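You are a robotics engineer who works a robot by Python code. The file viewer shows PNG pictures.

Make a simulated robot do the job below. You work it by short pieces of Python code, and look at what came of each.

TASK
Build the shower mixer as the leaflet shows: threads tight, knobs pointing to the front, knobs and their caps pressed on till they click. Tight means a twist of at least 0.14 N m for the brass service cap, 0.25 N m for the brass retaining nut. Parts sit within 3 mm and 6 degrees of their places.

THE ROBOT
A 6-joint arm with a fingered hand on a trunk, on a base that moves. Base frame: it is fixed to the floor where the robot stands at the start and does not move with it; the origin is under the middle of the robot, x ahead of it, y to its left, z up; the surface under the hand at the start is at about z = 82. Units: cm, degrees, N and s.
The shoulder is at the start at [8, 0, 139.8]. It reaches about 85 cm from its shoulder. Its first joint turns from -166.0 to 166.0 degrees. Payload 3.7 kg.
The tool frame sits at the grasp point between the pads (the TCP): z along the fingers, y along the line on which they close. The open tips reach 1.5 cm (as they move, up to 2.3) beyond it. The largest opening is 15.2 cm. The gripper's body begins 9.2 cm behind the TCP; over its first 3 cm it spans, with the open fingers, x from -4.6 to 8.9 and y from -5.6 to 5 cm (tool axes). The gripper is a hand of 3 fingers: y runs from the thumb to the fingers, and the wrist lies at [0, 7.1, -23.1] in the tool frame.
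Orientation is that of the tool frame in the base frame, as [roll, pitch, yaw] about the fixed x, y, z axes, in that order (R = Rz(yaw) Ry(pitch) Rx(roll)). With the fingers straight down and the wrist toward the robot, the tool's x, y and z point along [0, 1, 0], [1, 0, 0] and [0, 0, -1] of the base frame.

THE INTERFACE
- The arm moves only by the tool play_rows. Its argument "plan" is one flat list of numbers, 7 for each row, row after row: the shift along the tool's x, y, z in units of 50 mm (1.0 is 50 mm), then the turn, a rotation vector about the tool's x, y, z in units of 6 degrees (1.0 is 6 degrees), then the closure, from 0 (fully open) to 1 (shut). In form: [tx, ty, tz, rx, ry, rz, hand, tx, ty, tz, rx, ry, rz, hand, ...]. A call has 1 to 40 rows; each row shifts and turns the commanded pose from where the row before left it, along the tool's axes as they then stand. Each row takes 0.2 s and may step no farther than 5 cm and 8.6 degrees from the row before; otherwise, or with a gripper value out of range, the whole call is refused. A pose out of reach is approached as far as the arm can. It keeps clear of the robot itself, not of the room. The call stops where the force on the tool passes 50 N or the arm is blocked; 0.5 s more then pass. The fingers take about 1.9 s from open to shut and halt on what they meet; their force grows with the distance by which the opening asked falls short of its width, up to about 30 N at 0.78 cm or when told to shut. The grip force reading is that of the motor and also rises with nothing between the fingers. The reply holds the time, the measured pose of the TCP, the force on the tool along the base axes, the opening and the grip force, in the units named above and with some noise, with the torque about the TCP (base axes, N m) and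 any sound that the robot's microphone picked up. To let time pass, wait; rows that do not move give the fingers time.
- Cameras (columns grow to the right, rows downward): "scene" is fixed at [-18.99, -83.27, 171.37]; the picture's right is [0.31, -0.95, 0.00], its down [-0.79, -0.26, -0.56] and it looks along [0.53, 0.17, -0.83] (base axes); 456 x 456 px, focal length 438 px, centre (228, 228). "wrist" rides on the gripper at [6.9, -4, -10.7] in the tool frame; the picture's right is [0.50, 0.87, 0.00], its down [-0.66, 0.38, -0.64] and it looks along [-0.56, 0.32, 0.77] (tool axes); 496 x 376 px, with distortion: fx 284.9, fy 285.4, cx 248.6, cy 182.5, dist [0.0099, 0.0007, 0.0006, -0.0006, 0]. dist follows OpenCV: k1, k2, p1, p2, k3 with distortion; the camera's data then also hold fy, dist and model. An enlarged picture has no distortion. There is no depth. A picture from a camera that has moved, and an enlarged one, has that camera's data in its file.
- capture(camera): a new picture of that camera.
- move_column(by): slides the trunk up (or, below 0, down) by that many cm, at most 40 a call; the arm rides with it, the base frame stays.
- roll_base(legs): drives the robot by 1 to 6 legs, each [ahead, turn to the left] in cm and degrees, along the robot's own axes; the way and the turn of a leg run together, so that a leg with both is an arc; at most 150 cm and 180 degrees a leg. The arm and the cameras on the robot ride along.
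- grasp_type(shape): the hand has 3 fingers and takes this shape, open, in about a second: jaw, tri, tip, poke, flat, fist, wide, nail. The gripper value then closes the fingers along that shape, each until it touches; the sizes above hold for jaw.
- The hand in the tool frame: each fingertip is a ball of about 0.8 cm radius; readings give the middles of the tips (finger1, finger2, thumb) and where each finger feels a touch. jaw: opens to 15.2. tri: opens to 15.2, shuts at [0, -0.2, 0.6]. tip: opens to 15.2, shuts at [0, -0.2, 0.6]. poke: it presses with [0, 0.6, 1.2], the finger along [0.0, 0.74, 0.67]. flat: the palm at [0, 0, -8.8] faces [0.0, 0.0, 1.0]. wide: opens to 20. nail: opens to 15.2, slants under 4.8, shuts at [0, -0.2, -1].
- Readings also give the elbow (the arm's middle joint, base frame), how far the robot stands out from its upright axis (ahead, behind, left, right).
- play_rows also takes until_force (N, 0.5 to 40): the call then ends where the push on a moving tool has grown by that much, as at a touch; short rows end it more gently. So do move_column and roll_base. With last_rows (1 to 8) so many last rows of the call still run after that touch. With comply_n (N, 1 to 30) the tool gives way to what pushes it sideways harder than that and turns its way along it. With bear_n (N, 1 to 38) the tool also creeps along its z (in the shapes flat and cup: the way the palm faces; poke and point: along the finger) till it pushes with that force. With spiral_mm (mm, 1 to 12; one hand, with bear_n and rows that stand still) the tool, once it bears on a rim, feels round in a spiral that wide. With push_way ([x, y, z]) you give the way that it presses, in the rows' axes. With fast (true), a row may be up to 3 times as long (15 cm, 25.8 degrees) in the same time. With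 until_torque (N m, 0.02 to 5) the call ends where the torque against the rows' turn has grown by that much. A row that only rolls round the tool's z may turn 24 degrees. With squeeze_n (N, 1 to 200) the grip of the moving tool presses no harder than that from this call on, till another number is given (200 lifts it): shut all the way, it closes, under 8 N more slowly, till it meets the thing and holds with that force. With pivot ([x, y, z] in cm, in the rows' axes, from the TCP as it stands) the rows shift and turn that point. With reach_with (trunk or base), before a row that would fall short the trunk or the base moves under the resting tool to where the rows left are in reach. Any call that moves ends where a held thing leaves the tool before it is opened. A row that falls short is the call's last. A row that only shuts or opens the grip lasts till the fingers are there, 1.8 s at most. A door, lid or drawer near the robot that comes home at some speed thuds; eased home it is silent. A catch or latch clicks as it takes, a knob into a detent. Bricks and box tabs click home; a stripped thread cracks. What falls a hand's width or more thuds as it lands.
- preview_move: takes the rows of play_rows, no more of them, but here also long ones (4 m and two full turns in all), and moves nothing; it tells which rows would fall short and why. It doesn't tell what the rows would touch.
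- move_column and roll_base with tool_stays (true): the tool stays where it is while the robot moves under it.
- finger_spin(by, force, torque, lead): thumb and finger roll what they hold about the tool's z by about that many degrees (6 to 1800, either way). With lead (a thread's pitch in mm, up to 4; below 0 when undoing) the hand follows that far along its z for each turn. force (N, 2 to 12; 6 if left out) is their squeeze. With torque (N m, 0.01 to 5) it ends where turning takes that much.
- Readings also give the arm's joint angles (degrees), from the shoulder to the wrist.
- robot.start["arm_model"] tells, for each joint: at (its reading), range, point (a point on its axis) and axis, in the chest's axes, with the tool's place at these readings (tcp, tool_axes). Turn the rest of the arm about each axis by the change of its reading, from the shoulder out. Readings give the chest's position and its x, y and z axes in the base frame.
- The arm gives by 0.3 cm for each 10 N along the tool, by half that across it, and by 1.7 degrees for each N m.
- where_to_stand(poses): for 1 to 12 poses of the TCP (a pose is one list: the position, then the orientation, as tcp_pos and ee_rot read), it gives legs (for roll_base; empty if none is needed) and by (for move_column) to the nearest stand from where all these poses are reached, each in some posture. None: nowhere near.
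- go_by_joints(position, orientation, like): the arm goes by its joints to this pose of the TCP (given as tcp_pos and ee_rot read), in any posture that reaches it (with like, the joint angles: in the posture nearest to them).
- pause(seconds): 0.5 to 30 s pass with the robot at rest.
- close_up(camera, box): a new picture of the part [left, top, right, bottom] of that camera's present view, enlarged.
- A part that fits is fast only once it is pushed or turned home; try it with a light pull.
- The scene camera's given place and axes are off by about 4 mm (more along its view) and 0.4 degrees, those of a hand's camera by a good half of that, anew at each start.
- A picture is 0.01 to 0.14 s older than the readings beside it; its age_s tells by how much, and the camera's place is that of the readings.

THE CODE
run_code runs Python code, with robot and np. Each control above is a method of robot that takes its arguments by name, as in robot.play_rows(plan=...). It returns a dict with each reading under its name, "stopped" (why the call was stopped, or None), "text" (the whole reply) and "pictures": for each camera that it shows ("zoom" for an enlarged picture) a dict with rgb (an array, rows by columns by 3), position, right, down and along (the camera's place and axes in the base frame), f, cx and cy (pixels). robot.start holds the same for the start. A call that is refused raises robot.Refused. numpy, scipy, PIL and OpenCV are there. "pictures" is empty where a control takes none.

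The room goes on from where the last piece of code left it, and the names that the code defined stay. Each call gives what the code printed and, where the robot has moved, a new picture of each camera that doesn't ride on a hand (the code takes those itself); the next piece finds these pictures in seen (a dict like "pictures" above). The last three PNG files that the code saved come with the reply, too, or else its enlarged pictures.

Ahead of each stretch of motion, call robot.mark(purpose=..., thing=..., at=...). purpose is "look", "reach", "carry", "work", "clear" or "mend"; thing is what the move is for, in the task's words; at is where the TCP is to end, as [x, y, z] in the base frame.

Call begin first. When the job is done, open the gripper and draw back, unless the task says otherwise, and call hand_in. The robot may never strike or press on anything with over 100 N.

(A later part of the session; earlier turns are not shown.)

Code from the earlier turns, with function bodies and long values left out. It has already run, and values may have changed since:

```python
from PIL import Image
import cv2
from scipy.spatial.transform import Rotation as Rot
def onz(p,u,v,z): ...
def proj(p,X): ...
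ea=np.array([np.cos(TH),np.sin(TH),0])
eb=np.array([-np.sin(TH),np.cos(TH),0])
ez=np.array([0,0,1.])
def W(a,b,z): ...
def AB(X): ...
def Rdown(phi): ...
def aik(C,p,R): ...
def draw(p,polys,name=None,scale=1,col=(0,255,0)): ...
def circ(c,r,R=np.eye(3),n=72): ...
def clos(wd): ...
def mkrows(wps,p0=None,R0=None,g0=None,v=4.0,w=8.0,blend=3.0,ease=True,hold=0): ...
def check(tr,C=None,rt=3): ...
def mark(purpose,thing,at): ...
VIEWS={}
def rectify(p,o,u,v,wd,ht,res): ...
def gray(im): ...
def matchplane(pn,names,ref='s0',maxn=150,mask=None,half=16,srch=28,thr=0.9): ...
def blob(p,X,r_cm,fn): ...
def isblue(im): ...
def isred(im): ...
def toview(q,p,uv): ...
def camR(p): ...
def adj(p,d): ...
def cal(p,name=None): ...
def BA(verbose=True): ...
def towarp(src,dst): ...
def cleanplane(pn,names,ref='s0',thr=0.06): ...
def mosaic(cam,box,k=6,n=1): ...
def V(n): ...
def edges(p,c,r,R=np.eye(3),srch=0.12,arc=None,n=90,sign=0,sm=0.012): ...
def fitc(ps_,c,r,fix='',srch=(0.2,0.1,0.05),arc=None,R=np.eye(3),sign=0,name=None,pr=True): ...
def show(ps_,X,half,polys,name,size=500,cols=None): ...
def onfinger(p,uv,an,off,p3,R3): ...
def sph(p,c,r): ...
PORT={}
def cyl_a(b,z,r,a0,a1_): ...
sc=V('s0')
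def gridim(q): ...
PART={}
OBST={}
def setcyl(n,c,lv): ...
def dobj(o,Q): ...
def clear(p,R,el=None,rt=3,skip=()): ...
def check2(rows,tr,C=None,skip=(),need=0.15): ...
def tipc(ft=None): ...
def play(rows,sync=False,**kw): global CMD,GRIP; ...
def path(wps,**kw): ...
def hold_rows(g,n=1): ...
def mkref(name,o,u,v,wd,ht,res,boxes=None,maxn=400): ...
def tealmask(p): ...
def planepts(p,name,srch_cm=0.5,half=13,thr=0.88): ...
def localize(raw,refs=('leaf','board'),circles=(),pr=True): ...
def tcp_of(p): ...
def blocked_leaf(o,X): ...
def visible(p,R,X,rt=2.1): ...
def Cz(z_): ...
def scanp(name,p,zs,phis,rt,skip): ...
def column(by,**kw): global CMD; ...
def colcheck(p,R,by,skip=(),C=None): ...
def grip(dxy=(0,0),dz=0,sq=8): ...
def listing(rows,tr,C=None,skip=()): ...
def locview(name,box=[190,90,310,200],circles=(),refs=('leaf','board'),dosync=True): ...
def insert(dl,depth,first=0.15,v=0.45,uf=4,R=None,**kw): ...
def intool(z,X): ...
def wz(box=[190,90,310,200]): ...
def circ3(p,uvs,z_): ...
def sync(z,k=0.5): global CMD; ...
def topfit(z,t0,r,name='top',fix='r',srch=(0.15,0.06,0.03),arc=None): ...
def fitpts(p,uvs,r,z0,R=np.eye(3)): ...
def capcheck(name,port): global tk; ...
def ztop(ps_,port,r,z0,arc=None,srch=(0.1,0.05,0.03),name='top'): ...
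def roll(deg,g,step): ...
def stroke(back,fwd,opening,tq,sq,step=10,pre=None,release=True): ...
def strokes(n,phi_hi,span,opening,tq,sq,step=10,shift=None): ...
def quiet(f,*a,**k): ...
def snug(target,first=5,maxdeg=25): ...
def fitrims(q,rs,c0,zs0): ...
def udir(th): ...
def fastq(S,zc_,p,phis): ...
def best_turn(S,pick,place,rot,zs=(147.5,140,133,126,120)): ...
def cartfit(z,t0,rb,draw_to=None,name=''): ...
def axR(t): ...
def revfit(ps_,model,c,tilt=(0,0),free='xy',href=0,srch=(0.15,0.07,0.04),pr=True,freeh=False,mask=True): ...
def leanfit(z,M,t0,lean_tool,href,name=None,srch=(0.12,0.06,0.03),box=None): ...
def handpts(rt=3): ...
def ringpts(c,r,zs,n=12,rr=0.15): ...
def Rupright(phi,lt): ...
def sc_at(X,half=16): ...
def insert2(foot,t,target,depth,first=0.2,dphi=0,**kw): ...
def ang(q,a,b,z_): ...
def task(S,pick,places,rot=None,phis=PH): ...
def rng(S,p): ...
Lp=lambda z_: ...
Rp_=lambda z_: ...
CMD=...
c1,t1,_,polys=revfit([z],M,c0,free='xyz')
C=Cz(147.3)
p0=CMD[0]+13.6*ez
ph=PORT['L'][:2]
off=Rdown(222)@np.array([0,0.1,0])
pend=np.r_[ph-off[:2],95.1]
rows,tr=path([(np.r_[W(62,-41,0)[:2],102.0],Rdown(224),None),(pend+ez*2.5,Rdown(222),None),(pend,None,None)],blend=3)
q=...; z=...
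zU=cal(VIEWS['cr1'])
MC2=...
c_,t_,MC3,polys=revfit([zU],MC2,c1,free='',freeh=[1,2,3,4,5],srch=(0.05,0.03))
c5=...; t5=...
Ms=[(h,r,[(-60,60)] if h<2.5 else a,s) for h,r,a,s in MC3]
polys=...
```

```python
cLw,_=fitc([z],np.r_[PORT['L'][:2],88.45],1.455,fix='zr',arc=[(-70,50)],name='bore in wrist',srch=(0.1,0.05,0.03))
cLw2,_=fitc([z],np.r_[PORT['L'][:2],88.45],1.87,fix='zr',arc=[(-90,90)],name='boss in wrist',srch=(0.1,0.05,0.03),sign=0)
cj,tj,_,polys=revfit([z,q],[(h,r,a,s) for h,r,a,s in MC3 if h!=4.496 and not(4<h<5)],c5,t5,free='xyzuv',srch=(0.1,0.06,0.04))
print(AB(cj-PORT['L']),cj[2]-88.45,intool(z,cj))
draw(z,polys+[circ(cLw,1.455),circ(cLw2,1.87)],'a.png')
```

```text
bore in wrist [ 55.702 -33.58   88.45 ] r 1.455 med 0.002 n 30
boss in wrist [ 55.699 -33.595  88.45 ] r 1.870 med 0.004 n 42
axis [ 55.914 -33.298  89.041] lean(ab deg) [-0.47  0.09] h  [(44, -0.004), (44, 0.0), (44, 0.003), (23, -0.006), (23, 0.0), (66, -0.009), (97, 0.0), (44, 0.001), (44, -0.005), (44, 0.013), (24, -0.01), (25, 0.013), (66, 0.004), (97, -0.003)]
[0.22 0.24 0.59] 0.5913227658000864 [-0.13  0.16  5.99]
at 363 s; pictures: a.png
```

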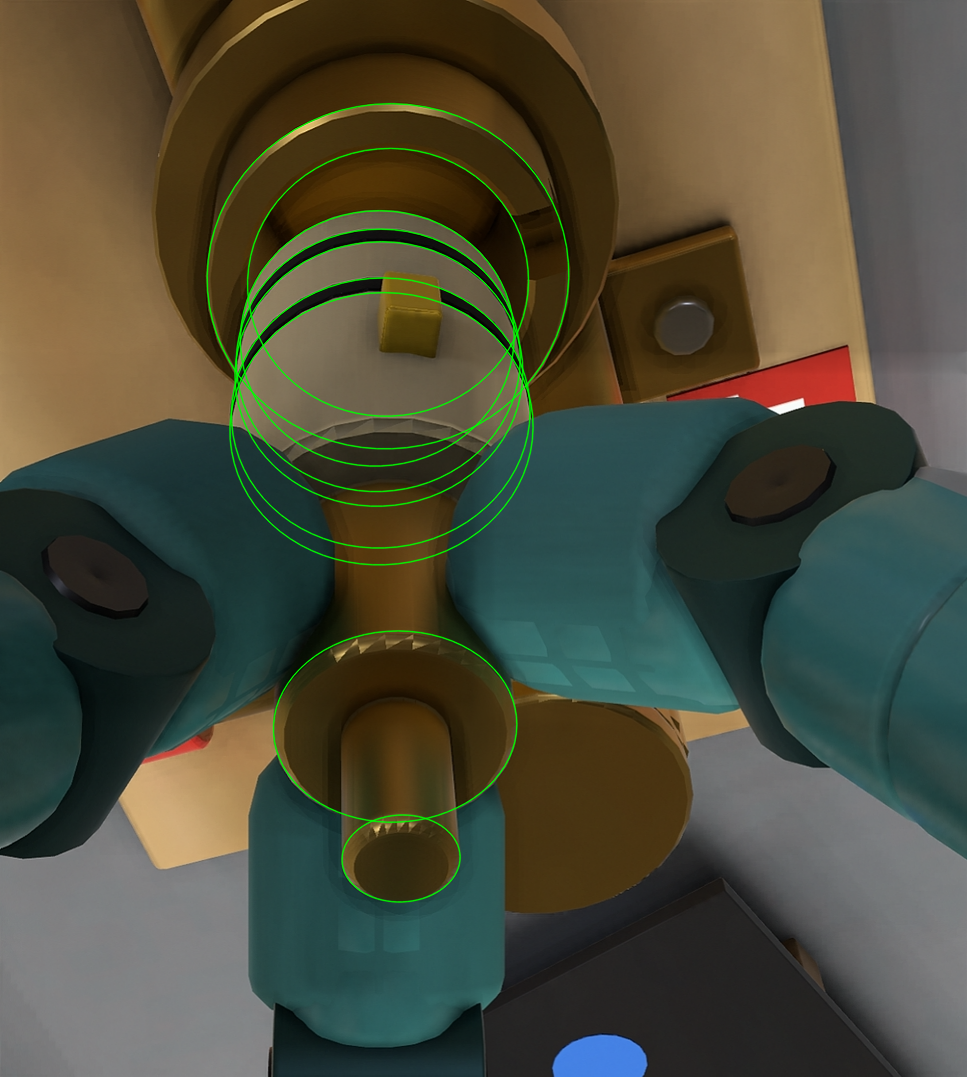

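```python
r=insert(W(-0.21,-0.26,0),2.95,first=0.2,v=0.45,uf=4)
z,f=locview('L2',[190,50,310,200],dosync=False)
q=sc_at(PORT['L']*[1,1,0]+ez*90,20)
draw(z,[circ(PORT['L']*[1,1,0]+ez*88.45,1.87)],'a.png');draw(q,[],'c.png',1.5)
```

```text
shift [-0.21 -0.26  0.  ] rows 1 7
t 365.3 tcp(ab) [ 55.72 -33.76  92.12] phi 221.9 tilt [-0.13  0.15] F(ab) [ 1.13  0.16 -1.4 ] Tq [-0.01, -0.01, -0.01] w 1.43 gf 7.9 stop: None
    fingertips: [[1.29, 0.86, 0.57], [-1.34, 0.71, 0.52], [-0.03, -1.25, 0.62]] | touch: [[0.83, 0.52, 0.6], [-0.89, 0.48, 0.52], [0.08, -0.82, 0.52]] | joint angles: [-79.5, -2.8, 0.0, 105.3, -40.5, -99.6, -97.9] | joints allow a turn about the tool's z of: [20.0, -70.0]
    meas-cmd [0.02 0.02 0.04] [ 0.12  0.14 -0.05]
loc d [ 0.015 -0.043  0.124 -0.167 -0.012 -0.105] sd [0.047 0.034 0.028 0.046 0.087 0.064] [(148, 0.003), (2, 0.039)]
at 365 s; pictures: scene, a.png, c.png
```

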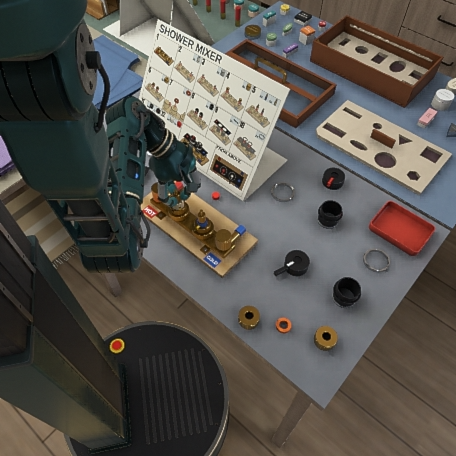

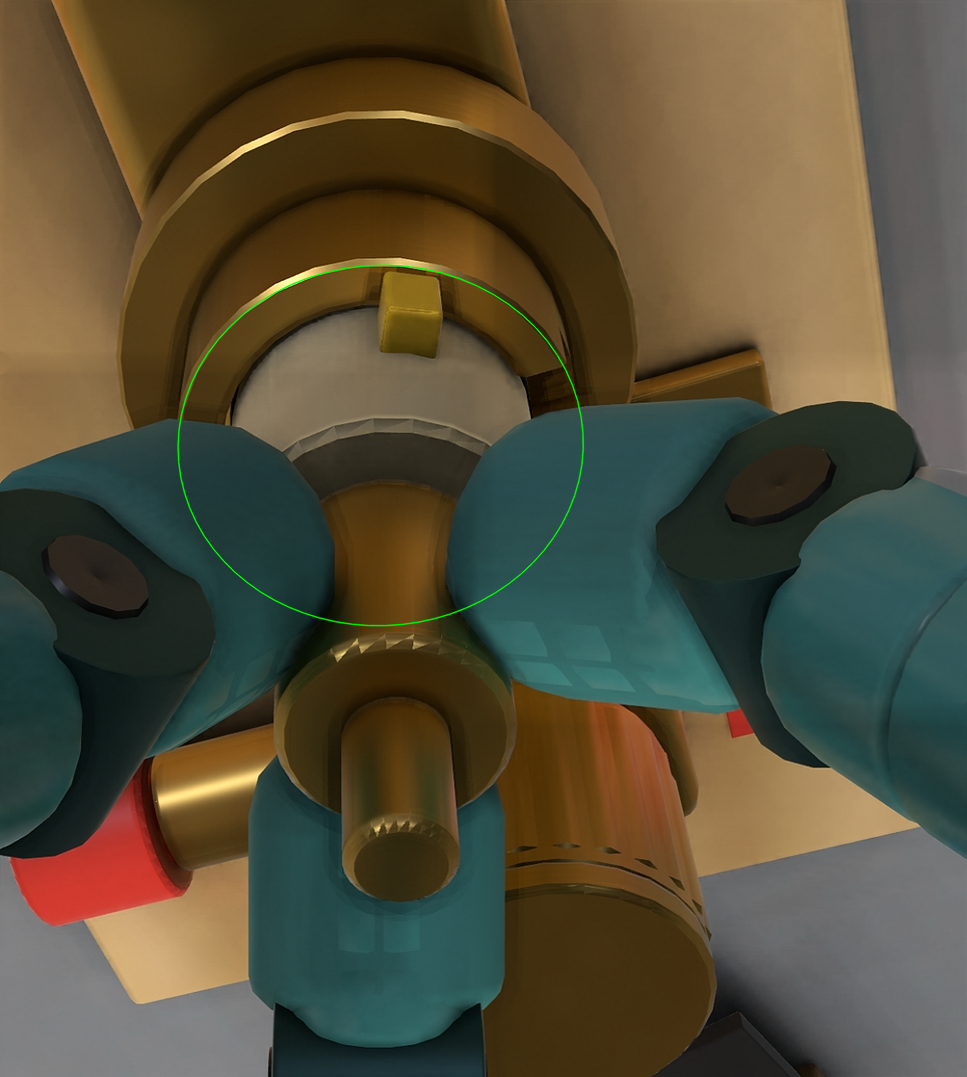

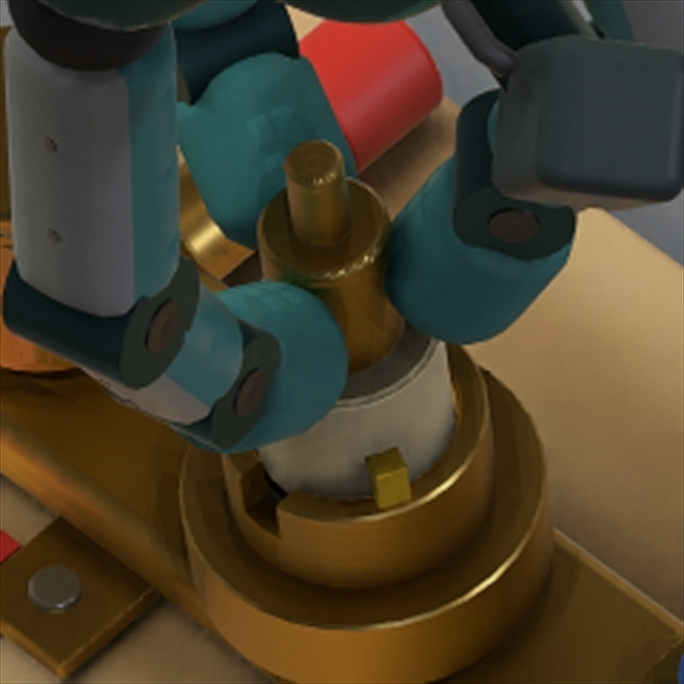

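```python
cb,_=fitc([z],np.r_[PORT['L'][:2],88.45],1.87,fix='zr',arc=[(-70,70)],name='boss',srch=(0.15,0.05,0.03))
lug=np.array([[383,308],[441,310],[436,357],[381,351]],float)
for h in (89.05,89.15,89.25):
    P=np.array([onz(z,uv[0],uv[1],h) for uv in lug]).reshape(-1,3); d=AB(P.mean(0)-cb); e=AB((P[0]+P[1])/2-(P[2]+P[3])/2);w_=AB(P[1]-P[0])
    print(h,[np.round(np.linalg.norm((p-cb)[:2]),2) for p in P],np.degrees(np.arctan2(d[1],d[0]))%360,np.degrees(np.arctan2(e[1],e[0]))%360,(np.degrees(np.arctan2(w_[1],w_[0]))+90)%360)
# scene
lq=np.array([[379,480],[408,474]],float)/1.5
for h in (89.05,89.15):
    P=np.array([onz(q,uv[0],uv[1],h) for uv in lq]); d=AB(P.mean(0)-PORT['L']); print(h,np.linalg.norm(d[:2]),np.degrees(np.arctan2(d[1],d[0]))%360)
sq_=np.array([[256,490],[281,514]],float)/1.5
P=np.array([onz(q,uv[0],uv[1],88.45) for uv in sq_]); print(AB(P[0]-PORT['L']),AB(P[1]-PORT['L']))
scanp('L',CMD[0],[147.3],[210,220,250,280,285,290],2.2,('L',))
```

```text
boss [ 55.677 -33.601  88.45 ] r 1.870 med 0.002 n 33
89.05 [np.float64(1.69), np.float64(1.74), np.float64(1.33), np.float64(1.3)] 243.05212315606246 249.2658462585571 249.97280121733527
89.15 [np.float64(1.73), np.float64(1.78), np.float64(1.37), np.float64(1.35)] 243.47391068500093 249.26584625855696 249.97280121733579
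89.25 [np.float64(1.78), np.float64(1.82), np.float64(1.42), np.float64(1.4)] 243.87102688443508 249.26584625855753 249.97280121733513
89.05 1.7908217878096175 245.44921120474925
89.15 1.8641453489501225 244.87315279087306
[-1.88 -0.    0.  ] [-1.94 -0.56  0.  ]
L 147.3  | 210: m8 q4=103 ez113 0.8 held-bar | 220: m14 q4=105 ez113 0.8 held-bar | 250: m34 q4=111 ez113 0.8 held-bar | 280: m18 q4=115 ez113 0.8 held-bar | 285: m11 q4=115 ez113 0.8 held-bar | 290: m4 q4=115 ez113 0.8 held-bar
at 365 s; pictures: none, as the robot has not moved
```

```python
def arc_rows(cen,dphi,g,step=8.4,p0=None,R0=None,dz=0):
    p0=CMD[0] if p0 is None else p0; R0=CMD[1] if R0 is None else R0
    n=int(np.ceil(abs(dphi)/step)); rows=[]; p,R=p0,R0; cen=np.r_[cen[:2],p0[2]]
    for i in range(1,n+1):
        Q=Rot.from_euler('z',dphi*i/n,degrees=True).as_matrix(); pn=cen+Q@(p0-cen)+ez*dz*i/n; Rn=Q@R0
        rows.append([*(R.T@(pn-p)/5),*(np.degrees(Rot.from_matrix(R.T@Rn).as_rotvec())/6),g]); p,R=pn,Rn
    return np.array(rows),(p,R)
offt=np.array([-0.04,0.12,0])
cen=CMD[0]+CMD[1]@offt
g=clos(2.9)
mark('work','cream cartridge',CMD[0])
Q=Rot.from_euler('z',58,degrees=True).as_matrix(); Rn=Q@CMD[1]; pn=cen-Rn@offt
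r0,e0=arc_rows(cen,8,g); 
r0[0,:3]=CMD[1].T@(pn-CMD[0])/5
rows=np.vstack([hold_rows(g),r0,roll(-50,g,23),hold_rows(1.0,2)])
r=play(rows,squeeze_n=8); print(tipc())
rt,_=arc_rows(CMD[0]+CMD[1]@offt,-63,1.0)
r=play(rt,until_torque=0.12)
z,f=locview('L3',[190,50,310,200],dosync=False)
q=sc_at(PORT['L']*[1,1,0]+ez*89.5,16)
draw(z,[circ(PORT['L']*[1,1,0]+ez*88.45,1.87)],'a.png');draw(q,[],'c.png',2)
```

```text
t 368.8 tcp(ab) [ 55.79 -33.79  92.1 ] phi 279.9 tilt [-0.2  -0.03] F(ab) [ 0.2  -0.46 -0.2 ] Tq [-0.02, 0.02, 0.02] w 1.47 gf 5.4 stop: None
    mean force: [-0.26, -0.15, 0.48] | fingertips: [[1.06, 0.7, 0.77], [-1.62, 0.99, 0.58], [-0.04, -1.61, 0.51]] | touch: [[0.26, 0.23, 0.72], [-1.15, 0.56, 0.48], [-0.19, -1.0, 0.62]] | joint angles: [-71.1, -12.3, 0.0, 114.3, -16.5, -65.5, -154.3] | joints allow a turn about the tool's z of: [80.0, -10.0]
    meas-cmd [ 0.01 -0.1   0.02] [-0.03  0.26 -0.05]
(array([-0.38, -0.03,  0.62]), np.float64(1.6116746384423))
t 370.9 tcp(ab) [ 55.7  -33.66  92.05] phi 217.1 tilt [ 0.18 -0.24] F(ab) [-1.83  0.19  0.6 ] Tq [-0.02, 0.03, 0.06] w 1.47 gf 8.3 stop: None
    fingertips: [[0.93, 0.5, 0.64], [-1.53, 0.93, 0.51], [0.03, -1.47, 0.61]] | touch: [[0.35, 0.43, 0.58], [-1.03, 0.53, 0.49], [-0.15, -0.85, 0.48]] | joint angles: [-79.9, -2.0, 0.0, 104.1, -41.2, -102.6, -93.7] | joints allow a turn about the tool's z of: [20.0, -70.0]
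    meas-cmd [ 0.01  0.13 -0.03] [-0.27  0.03  0.15]
loc d [-0.003 -0.072 -0.025 -0.221 -0.009 -0.022] sd [0.042 0.035 0.025 0.05  0.083 0.06 ] [(148, 0.004), (2, 0.031)]
at 371 s; pictures: scene, a.png, c.png
```

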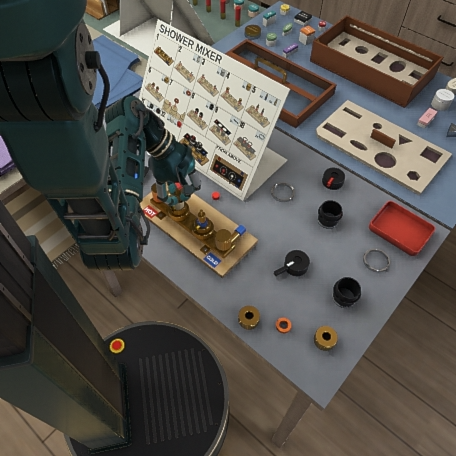

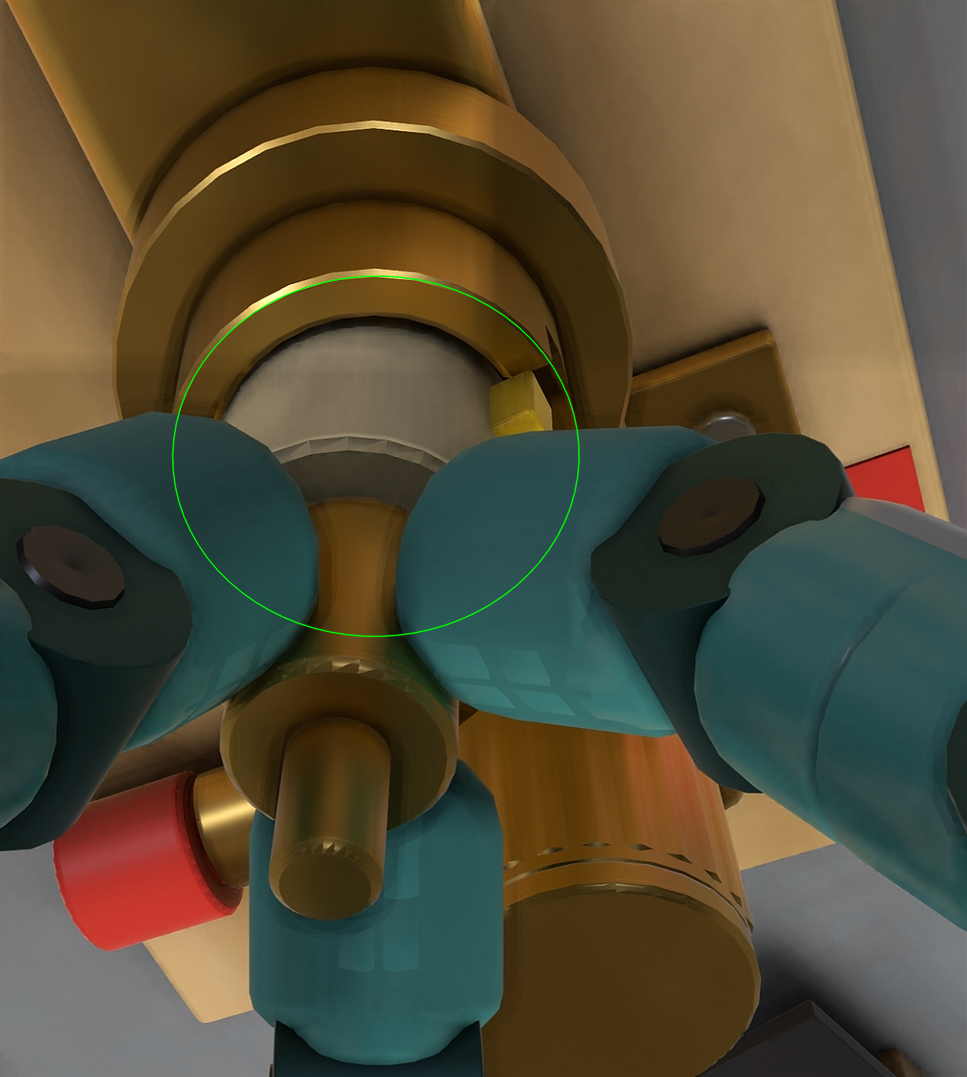

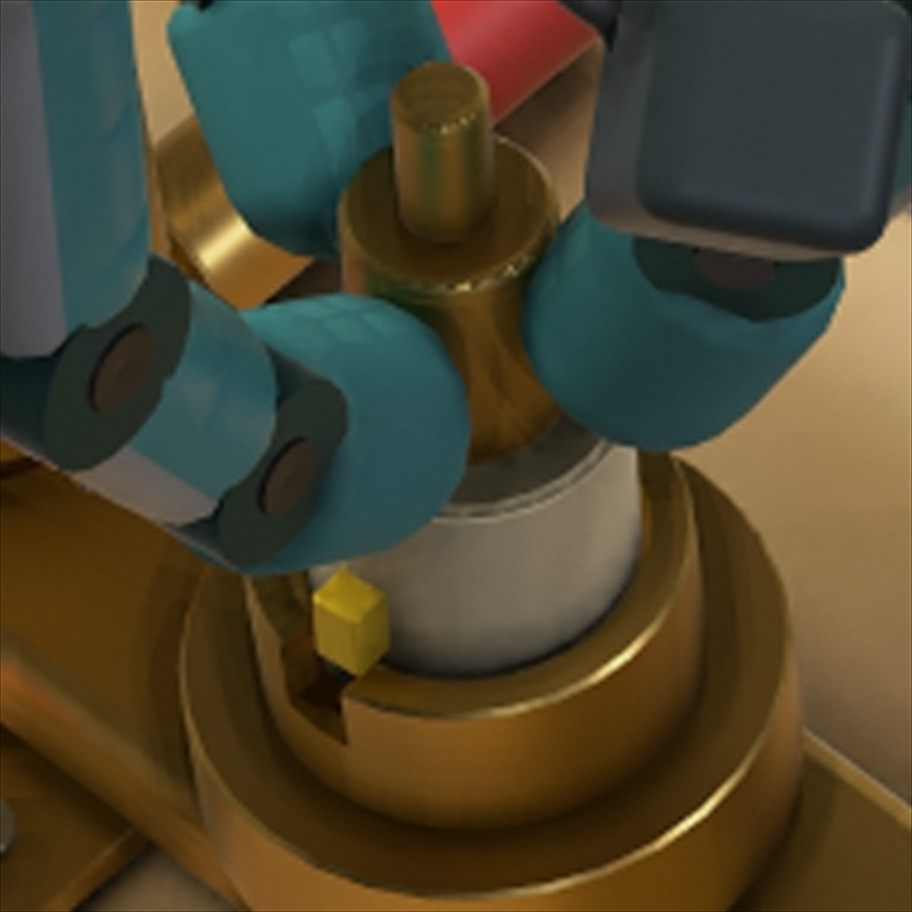

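```python
Mtop=[(4.496,1.4,[(-25,25)],0),(6.364,0.9,[(65,140),(220,295)],0),(7.766,0.4,[(70,290)],0)]
c6=np.r_[PORT['L'][:2],86.1]
cj,tj,_,polys=revfit([z,q],Mtop[1:],c6+W(0.0,0,0),W(0.03,0,0)[:2],free='zuv',srch=(0.15,0.08,0.04))
Rj=axR(tj)
def lugpoly(c,R,th):
    u=W(np.cos(np.radians(th)),np.sin(np.radians(th)),0); v=np.cross(ez,u)
    f=lambda r,s,h: c+R@(u*r+v*s+ez*h)
    return [np.array([f(1.38,-.24,h),f(1.77,-.24,h),f(1.77,.24,h),f(1.38,.24,h),f(1.38,-.24,h)]) for h in (2.42,3.02)]
slot=[np.array([PORT['L']*[1,1,0]+W(-x,s*0.36,88.45) for x in (1.41,1.85)]) for s in (-1,1)]
draw(q,polys+lugpoly(cj,Rj,185)+slot,'c.png',2); draw(z,polys+lugpoly(cj,Rj,185)+slot,'a.png')
for uv in [(315,600),(354,623),(388,600),(345,568)]:
    print(AB(onz(q,uv[0]/2,uv[1]/2,cj[2]+3.02+0.06)-PORT['L'])[:2])
for uv in [(343,690),(385,660),(282,650),(310,625)]:
    print('slot',AB(onz(q,uv[0]/2,uv[1]/2,88.45)-PORT['L'])[:2])
```

```text
axis [ 55.69  -33.535  85.967] lean(ab deg) [3.2  0.49] h  [(62, -0.004), (97, -0.002), (63, -0.005), (97, 0.002)]
[-1.63  0.07]
[-1.58 -0.34]
[-1.23 -0.38]
[-1.23  0.12]
slot [-1.86 -0.4 ]
slot [-1.41 -0.45]
slot [-1.9   0.27]
slot [-1.56  0.28]
at 371 s; pictures: c.png, a.png
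```

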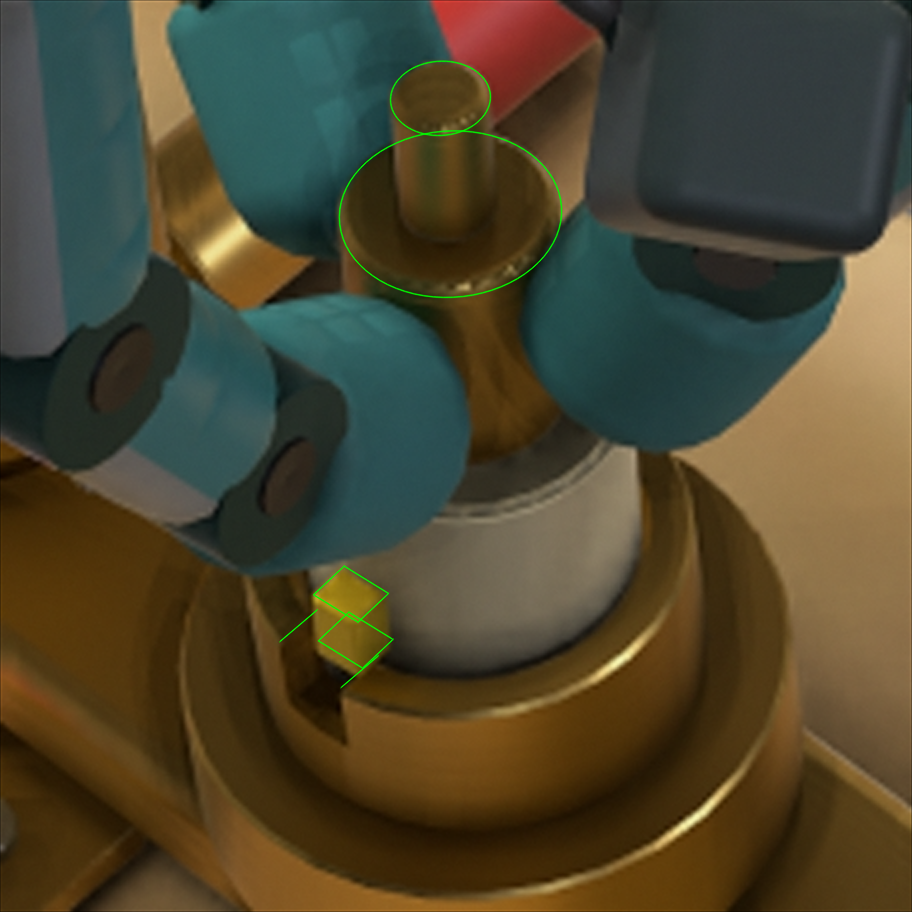

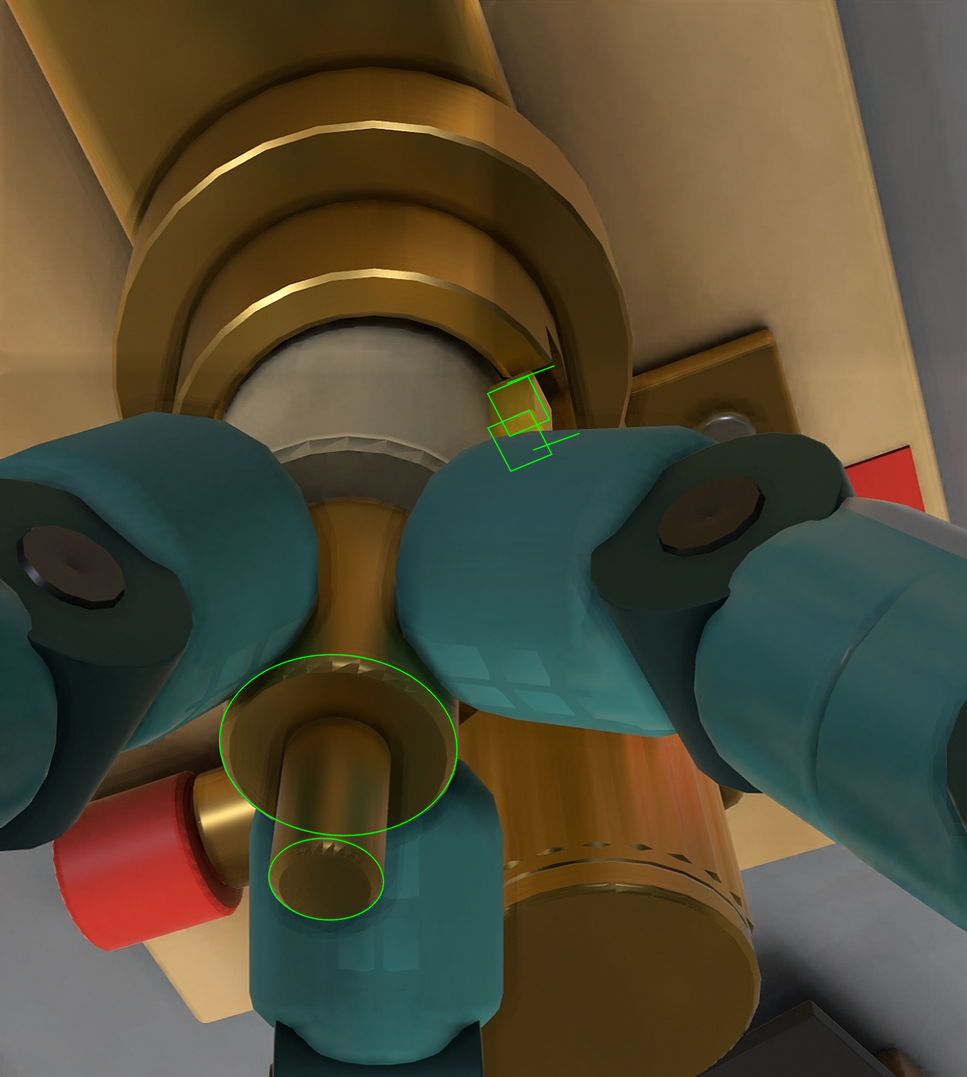

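```python
mark('carry','cream cartridge',CMD[0]-0.8*ez)
r=insert2(cj,tj*0.9,PORT['L'],0.95,first=0.0,dphi=-4.5,v=0.25,uf=4)
z,f=locview('L4',[190,50,310,200],dosync=False)
q=sc_at(PORT['L']*[1,1,0]+ez*89.5,16)
cj,tj,_,polys=revfit([z,q],Mtop[1:],np.r_[PORT['L'][:2],85.25],(0,0),free='zuv',srch=(0.15,0.08,0.04))
draw(z,polys,'a.png');draw(q,polys,'c.png',2)
```

```text
shift [-0.33 -0.02  0.  ] rows 2 4
t 373.1 tcp(ab) [ 55.24 -33.58  91.45] phi 212.7 tilt [2.8  0.26] F(ab) [ 0.13 -0.05  1.2 ] Tq [-0.02, 0.0, -0.01] w 1.47 gf 8.1 stop: stopped in row 6: the force on the tool changed by as much as was asked; the commanded pose now lies on the row's line, as far along as the tool got
    fingertips: [[0.93, 0.5, 0.64], [-1.53, 0.93, 0.51], [0.03, -1.47, 0.61]] | touch: [[0.26, 0.34, 0.55], [-1.12, 0.49, 0.51], [-0.21, -0.87, 0.56]] | joint angles: [-81.4, -3.1, 0.0, 103.4, -42.1, -103.2, -86.7] | joints allow a turn about the tool's z of: [20.0, -80.0] | stopped in row 6: the force on the tool changed by as much as was asked; the commanded pose now lies on the row's line, as far along as the tool got
    meas-cmd [-0.13  0.23  0.32] [0.1  0.17 0.22]
loc d [-0.083 -0.1    0.011 -0.212 -0.063 -0.057] sd [0.048 0.041 0.03  0.064 0.091 0.065] [(132, 0.004)]
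axis [ 55.69  -33.535  85.307] lean(ab deg) [-0.04  0.03] h  [(61, -0.006), (97, -0.002), (32, -0.017), (46, -0.005)]
at 373 s; pictures: scene, a.png, c.png
```

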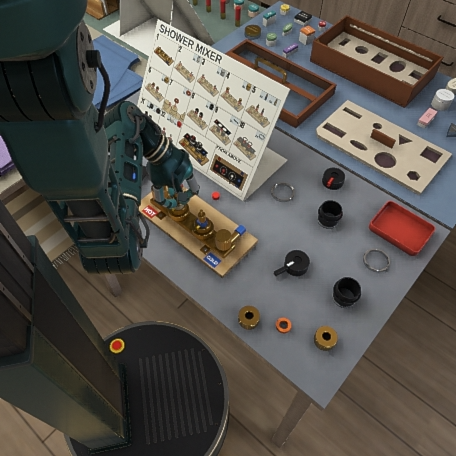

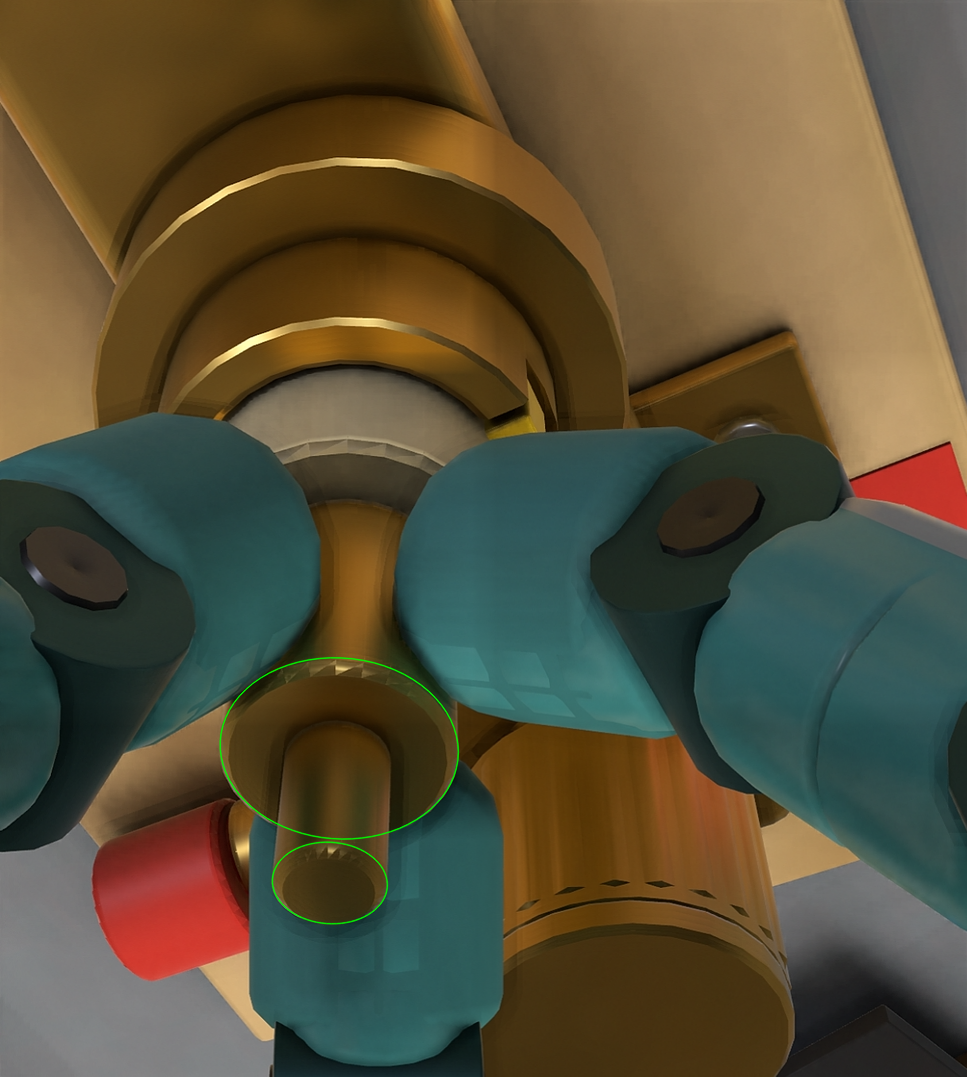

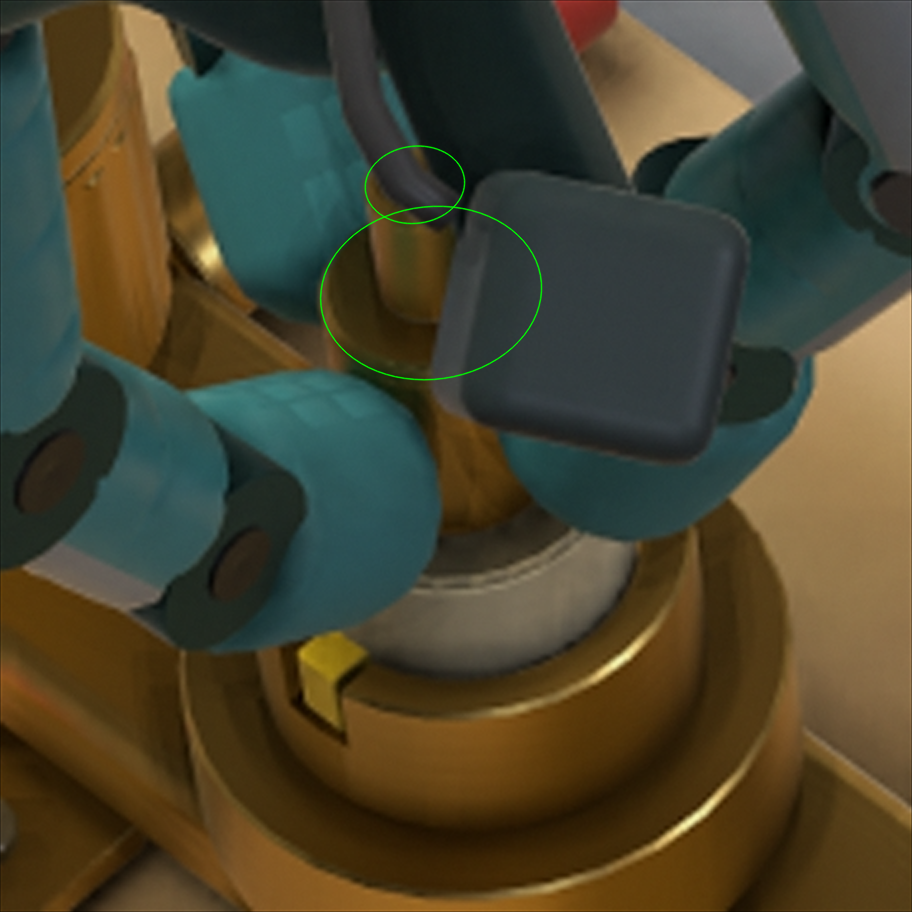

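```python
print(list(VIEWS.keys()))
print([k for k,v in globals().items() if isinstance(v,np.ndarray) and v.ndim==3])
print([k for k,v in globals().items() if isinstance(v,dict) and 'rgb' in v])
import os; print(sorted(os.listdir('.')))
```

```text
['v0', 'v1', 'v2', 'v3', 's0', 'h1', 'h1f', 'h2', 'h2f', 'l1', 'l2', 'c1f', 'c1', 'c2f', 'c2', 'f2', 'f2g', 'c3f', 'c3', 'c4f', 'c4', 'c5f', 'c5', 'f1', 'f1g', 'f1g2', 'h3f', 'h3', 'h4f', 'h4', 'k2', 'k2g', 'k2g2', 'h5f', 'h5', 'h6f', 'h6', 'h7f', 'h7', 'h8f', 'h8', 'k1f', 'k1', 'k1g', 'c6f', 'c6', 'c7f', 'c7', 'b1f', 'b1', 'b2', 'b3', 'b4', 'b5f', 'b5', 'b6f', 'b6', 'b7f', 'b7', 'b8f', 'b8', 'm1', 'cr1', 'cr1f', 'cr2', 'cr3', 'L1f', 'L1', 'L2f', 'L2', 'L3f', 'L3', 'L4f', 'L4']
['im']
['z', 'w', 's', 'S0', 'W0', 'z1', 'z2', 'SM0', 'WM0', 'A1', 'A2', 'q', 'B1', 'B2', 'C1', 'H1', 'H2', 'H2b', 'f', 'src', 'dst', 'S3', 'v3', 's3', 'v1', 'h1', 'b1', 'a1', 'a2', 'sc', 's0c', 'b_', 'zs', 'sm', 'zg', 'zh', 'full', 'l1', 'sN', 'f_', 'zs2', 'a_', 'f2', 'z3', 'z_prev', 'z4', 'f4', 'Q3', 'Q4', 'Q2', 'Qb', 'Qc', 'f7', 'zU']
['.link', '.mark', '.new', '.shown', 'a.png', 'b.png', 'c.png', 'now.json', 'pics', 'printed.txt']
at 373 s; pictures: none, as the robot has not moved
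```

```python
def leafpt(b,s_):  # s_ along the slope from the table
    n=np.hypot(0.575,1); return W(69.58+0.575*s_/n,b,82+s_/n)
def rect_leaf(p,b0,b1,s0,s1,k=60):
    bb=np.linspace(b0,b1,int(abs(b1-b0)*k)); ss=np.linspace(s1,s0,int((s1-s0)*k))
    B,S_=np.meshgrid(bb,ss); n=np.hypot(0.575,1)
    X=(69.58+0.575*S_/n)[...,None]*ea+B[...,None]*eb+(82+S_/n)[...,None]*ez
    uv=proj(p,X.reshape(-1,3)).reshape(*B.shape,2).astype(np.float32)
    return cv2.remap(np.ascontiguousarray(p['rgb']),uv[...,0],uv[...,1],cv2.INTER_CUBIC)
print(sc['rgb'].shape)
Image.fromarray(rect_leaf(sc,0.3,-21,0,19,62)).save('a.png')
Image.fromarray(rect_leaf(sc,-20.5,-42,0,19,62)).save('b.png')
```

```text
(2184, 2556, 3)
at 373 s; pictures: a.png, b.png
```

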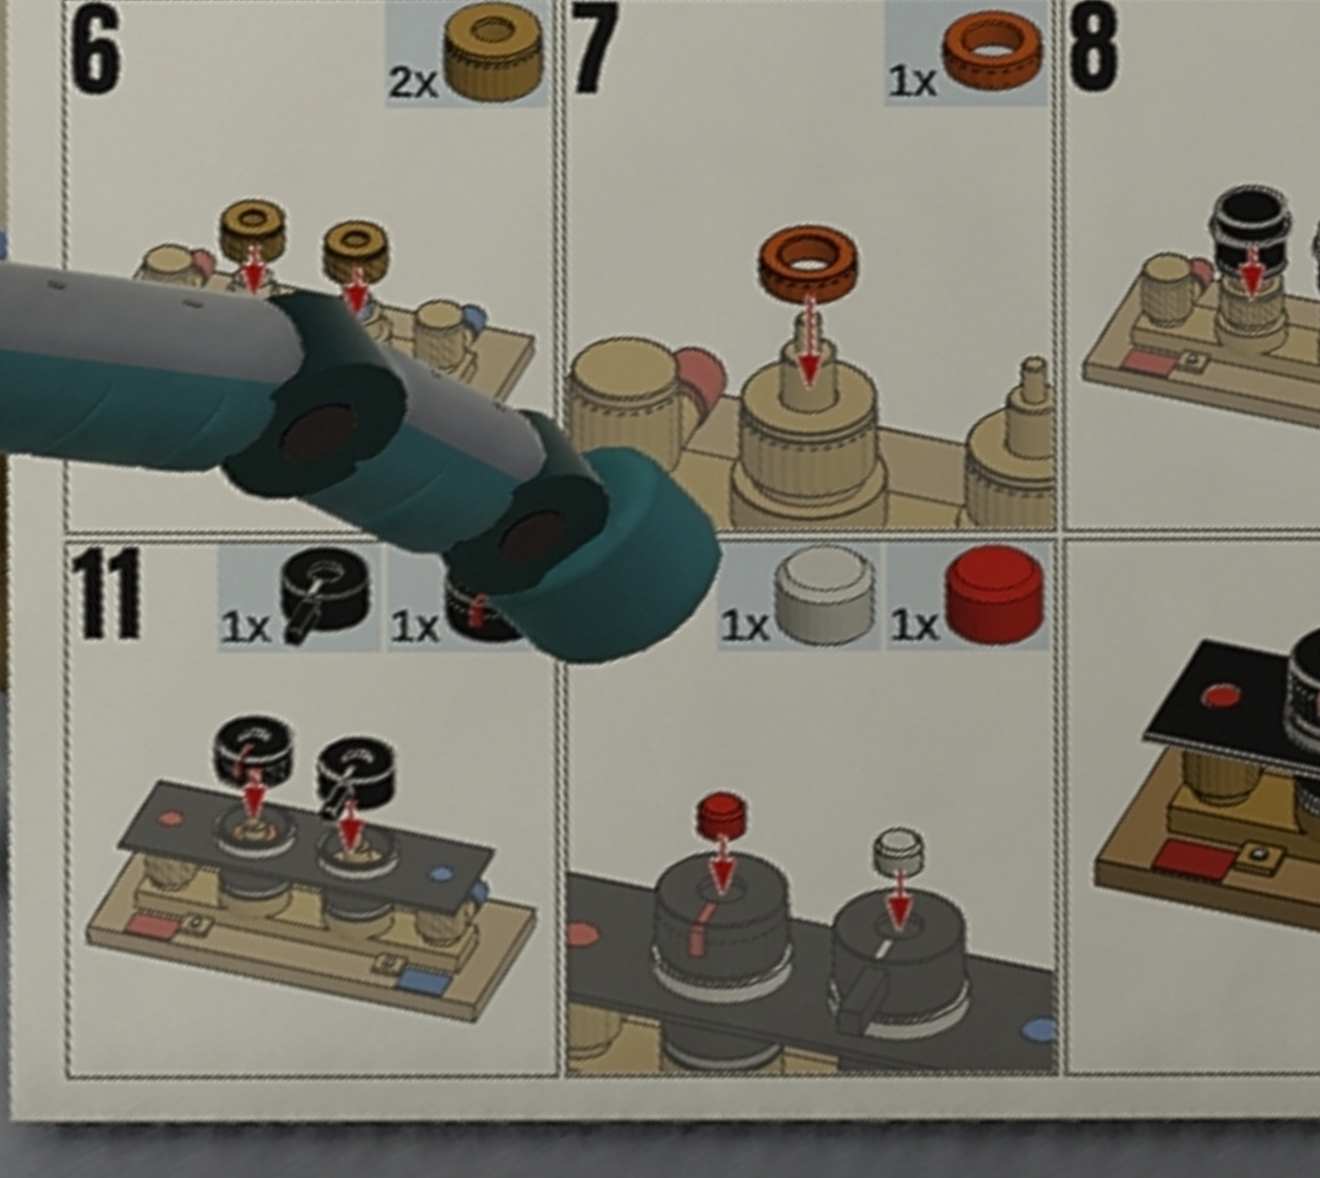

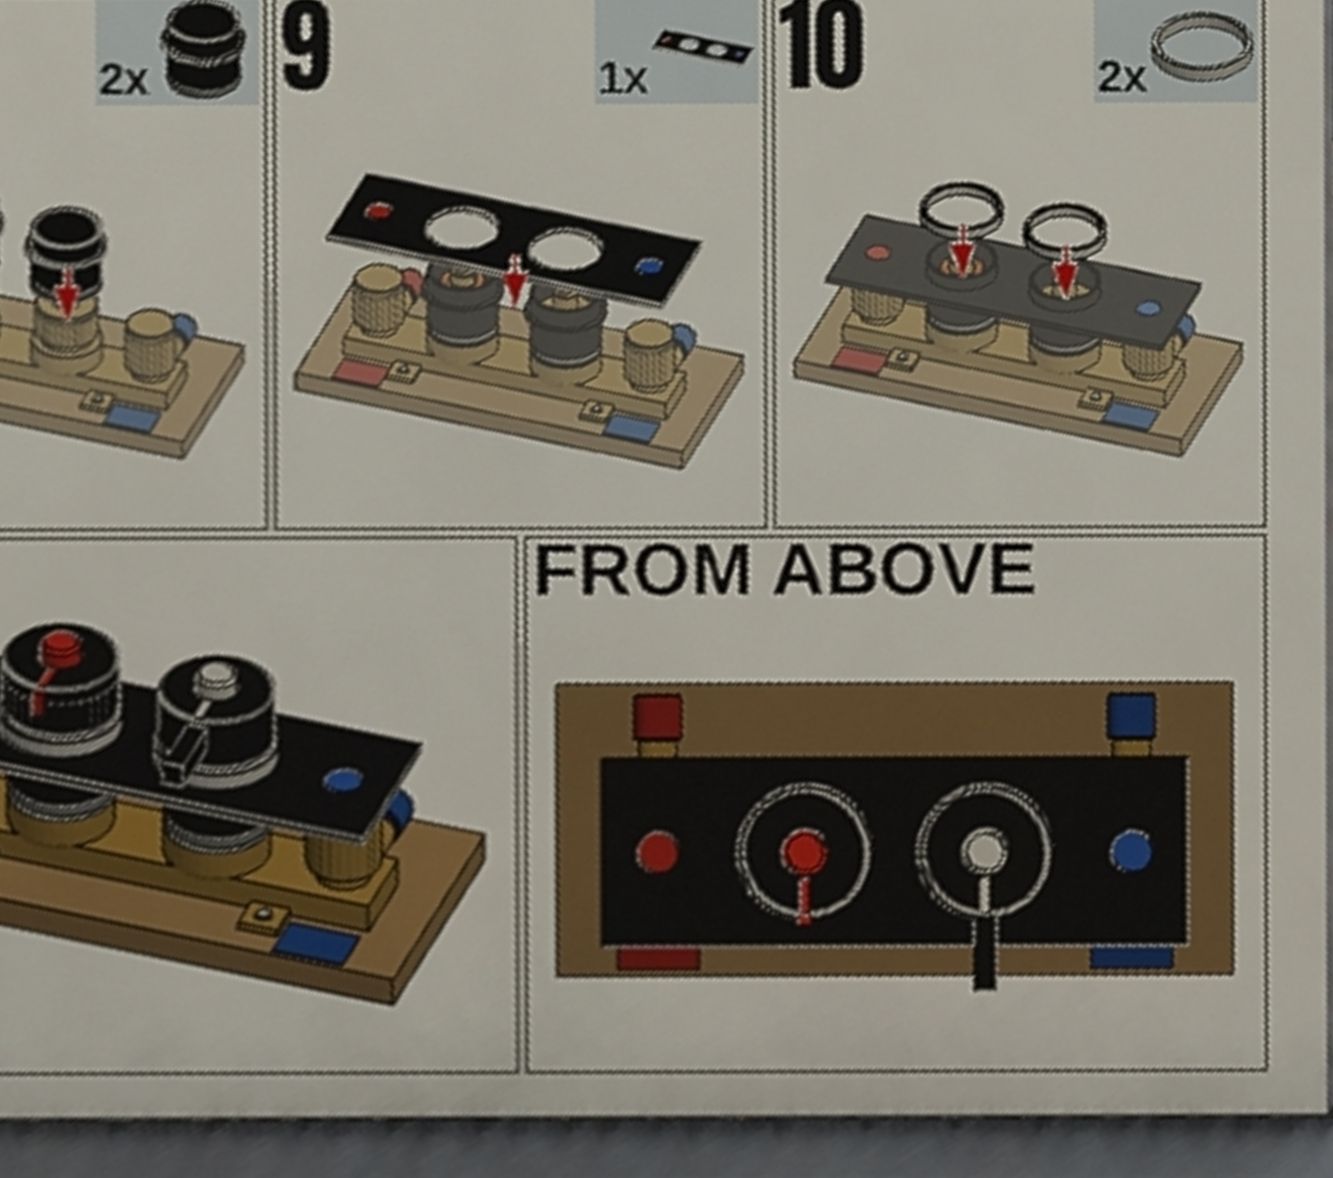

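```python
HELD=None; HP=None
setcyl('cream',np.r_[PORT['L'][:2],85.3],[(4.5,1.4),(6.37,0.9),(7.77,0.4)])
for port in 'LR':
    for zt in (90.6,90.2,89.9,89.6):
        p=np.r_[PORT[port][:2],zt]
        for rt in (3.0,3.45):
            out=[(phi,)+clear(p,Rdown(phi),None,rt,('L','R') ) for phi in range(180,301,10)]
            print(port,zt,rt,' '.join('%d:%.2f'%(o[0],o[1]) for o in out),min(out,key=lambda o:o[1])[2])
    print([ (phi,round(aik(Cz(147.3),np.r_[PORT[port][:2],90.2],Rdown(phi))[1])) for phi in range(160,311,10)])
    print([ (phi,round(aik(Cz(147.3),np.r_[PORT[port][:2],96],Rdown(phi))[1])) for phi in range(160,311,10)])
for n in ('nut1','nut2'):
    scanp(n,PART[n]['c']*[1,1,0]+ez*85.0,[147.3],[150,170,190,210,230,250],3.6,(n,))
```

```text
L 90.6 3.0 180:0.81 190:0.81 200:0.81 210:0.81 220:0.75 230:0.49 240:0.41 250:0.50 260:0.77 270:0.81 280:0.81 290:0.81 300:0.81 f2tip-hotvalve
L 90.6 3.45 180:1.26 190:1.26 200:1.26 210:1.02 220:0.55 230:0.28 240:0.19 250:0.29 260:0.57 270:1.05 280:1.26 290:1.26 300:1.22 f2tip-hotvalve
L 90.2 3.0 180:0.80 190:0.80 200:0.80 210:0.80 220:0.50 230:0.21 240:0.12 250:0.22 260:0.52 270:0.80 280:0.80 290:0.80 300:0.80 f2tip-hotvalve
L 90.2 3.45 180:1.15 190:1.25 200:1.25 210:0.84 220:0.32 230:-0.02 240:-0.13 250:-0.01 260:0.34 270:0.87 280:1.25 290:1.25 300:1.09 f2tip-hotvalve
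L 89.9 3.0 180:0.80 190:0.80 200:0.80 210:0.80 220:0.34 230:0.01 240:-0.10 250:0.02 260:0.36 270:0.80 280:0.80 290:0.80 300:0.80 f2tip-hotvalve
L 89.9 3.45 180:0.95 190:1.23 200:1.25 210:0.73 220:0.16 230:-0.19 240:-0.31 250:-0.18 260:0.18 270:0.76 280:1.25 290:1.25 300:1.05 f2tip-hotvalve
L 89.6 3.0 180:0.80 190:0.80 200:0.80 210:0.75 220:0.19 230:-0.17 240:-0.27 250:-0.15 260:0.21 270:0.79 280:0.80 290:0.80 300:0.80 f2tip-hotvalve
L 89.6 3.45 180:0.77 190:1.08 200:1.25 210:0.63 220:0.02 230:-0.40 240:-0.53 250:-0.39 260:0.05 270:0.67 280:1.25 290:1.15 300:0.93 f2tip-hotvalve
[(160, -13), (170, -9), (180, -5), (190, 0), (200, 5), (210, 11), (220, 17), (230, 23), (240, 30), (250, 37), (260, 39), (270, 33), (280, 20), (290, 5), (300, -6), (310, 9)]
[(160, -24), (170, -19), (180, -15), (190, -9), (200, -4), (210, 2), (220, 8), (230, 14), (240, 20), (250, 26), (260, 27), (270, 26), (280, 16), (290, 3), (300, -6), (310, 7)]
R 90.6 3.0 180:0.64 190:0.72 200:0.96 210:1.09 220:1.09 230:1.09 240:1.09 250:1.09 260:1.09 270:1.09 280:0.77 290:0.51 300:0.42 f1tip-coldvalve
R 90.6 3.45 180:0.32 190:0.42 200:0.71 210:1.16 220:1.53 230:1.40 240:1.21 250:1.40 260:1.53 270:1.04 280:0.57 290:0.29 300:0.20 f1tip-coldvalve
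R 90.2 3.0 180:0.39 190:0.49 200:0.76 210:1.05 220:1.05 230:1.05 240:1.05 250:1.05 260:1.05 270:0.99 280:0.52 290:0.22 300:0.13 f1tip-coldvalve
R 90.2 3.45 180:0.09 190:0.19 200:0.50 210:0.98 220:1.50 230:1.29 240:1.09 250:1.30 260:1.50 270:0.87 280:0.34 290:-0.00 300:-0.12 f1tip-coldvalve
R 89.9 3.0 180:0.25 190:0.34 200:0.63 210:1.05 220:1.05 230:1.05 240:1.05 250:1.05 260:1.05 270:0.87 280:0.36 290:0.02 300:-0.09 f1tip-coldvalve
R 89.9 3.45 180:-0.10 190:0.02 200:0.37 210:0.89 220:1.50 230:1.25 240:1.05 250:1.25 260:1.43 270:0.75 280:0.18 290:-0.18 300:-0.30 f1tip-coldvalve
R 89.6 3.0 180:0.07 190:0.18 200:0.50 210:0.97 220:1.05 230:1.05 240:1.00 250:1.05 260:1.05 270:0.78 280:0.21 290:-0.15 300:-0.26 f1tip-coldvalve
R 89.6 3.45 180:-0.22 190:-0.10 200:0.26 210:0.81 220:1.45 230:1.10 240:0.92 250:1.11 260:1.37 270:0.66 280:0.04 290:-0.39 300:-0.53 f1tip-coldvalve
[(160, -8), (170, -3), (180, 2), (190, 7), (200, 13), (210, 20), (220, 26), (230, 33), (240, 36), (250, 34), (260, 27), (270, 13), (280, -3), (290, 3), (300, 19), (310, 32)]
[(160, -18), (170, -13), (180, -8), (190, -2), (200, 4), (210, 10), (220, 16), (230, 23), (240, 24), (250, 22), (260, 21), (270, 10), (280, -4), (290, 2), (300, 15), (310, 22)]
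nut1 147.3  | 150: m25 q4=98 ez113 1.4 f1tip-table | 170: m39 q4=102 ez114 1.4 f1tip-table | 190: m43 q4=104 ez114 1.4 f1tip-table | 210: m23 q4=106 ez114 1.4 f1tip-table | 230: m1 q4=106 ez114 1.4 f1tip-table | 250: m37 q4=105 ez114 1.4 f1tip-table
nut2 147.3  | 150: m39 q4=70 ez115 1.4 f1tip-table | 170: m51 q4=76 ez114 1.4 f1tip-table | 190: m34 q4=80 ez114 1.4 f1tip-table | 210: m4 q4=82 ez114 1.4 f1tip-table | 230: m14 q4=81 ez114 1.4 f1tip-table | 250: m42 q4=79 ez114 1.4 f1tip-table
at 373 s; pictures: none, as the robot has not moved
```

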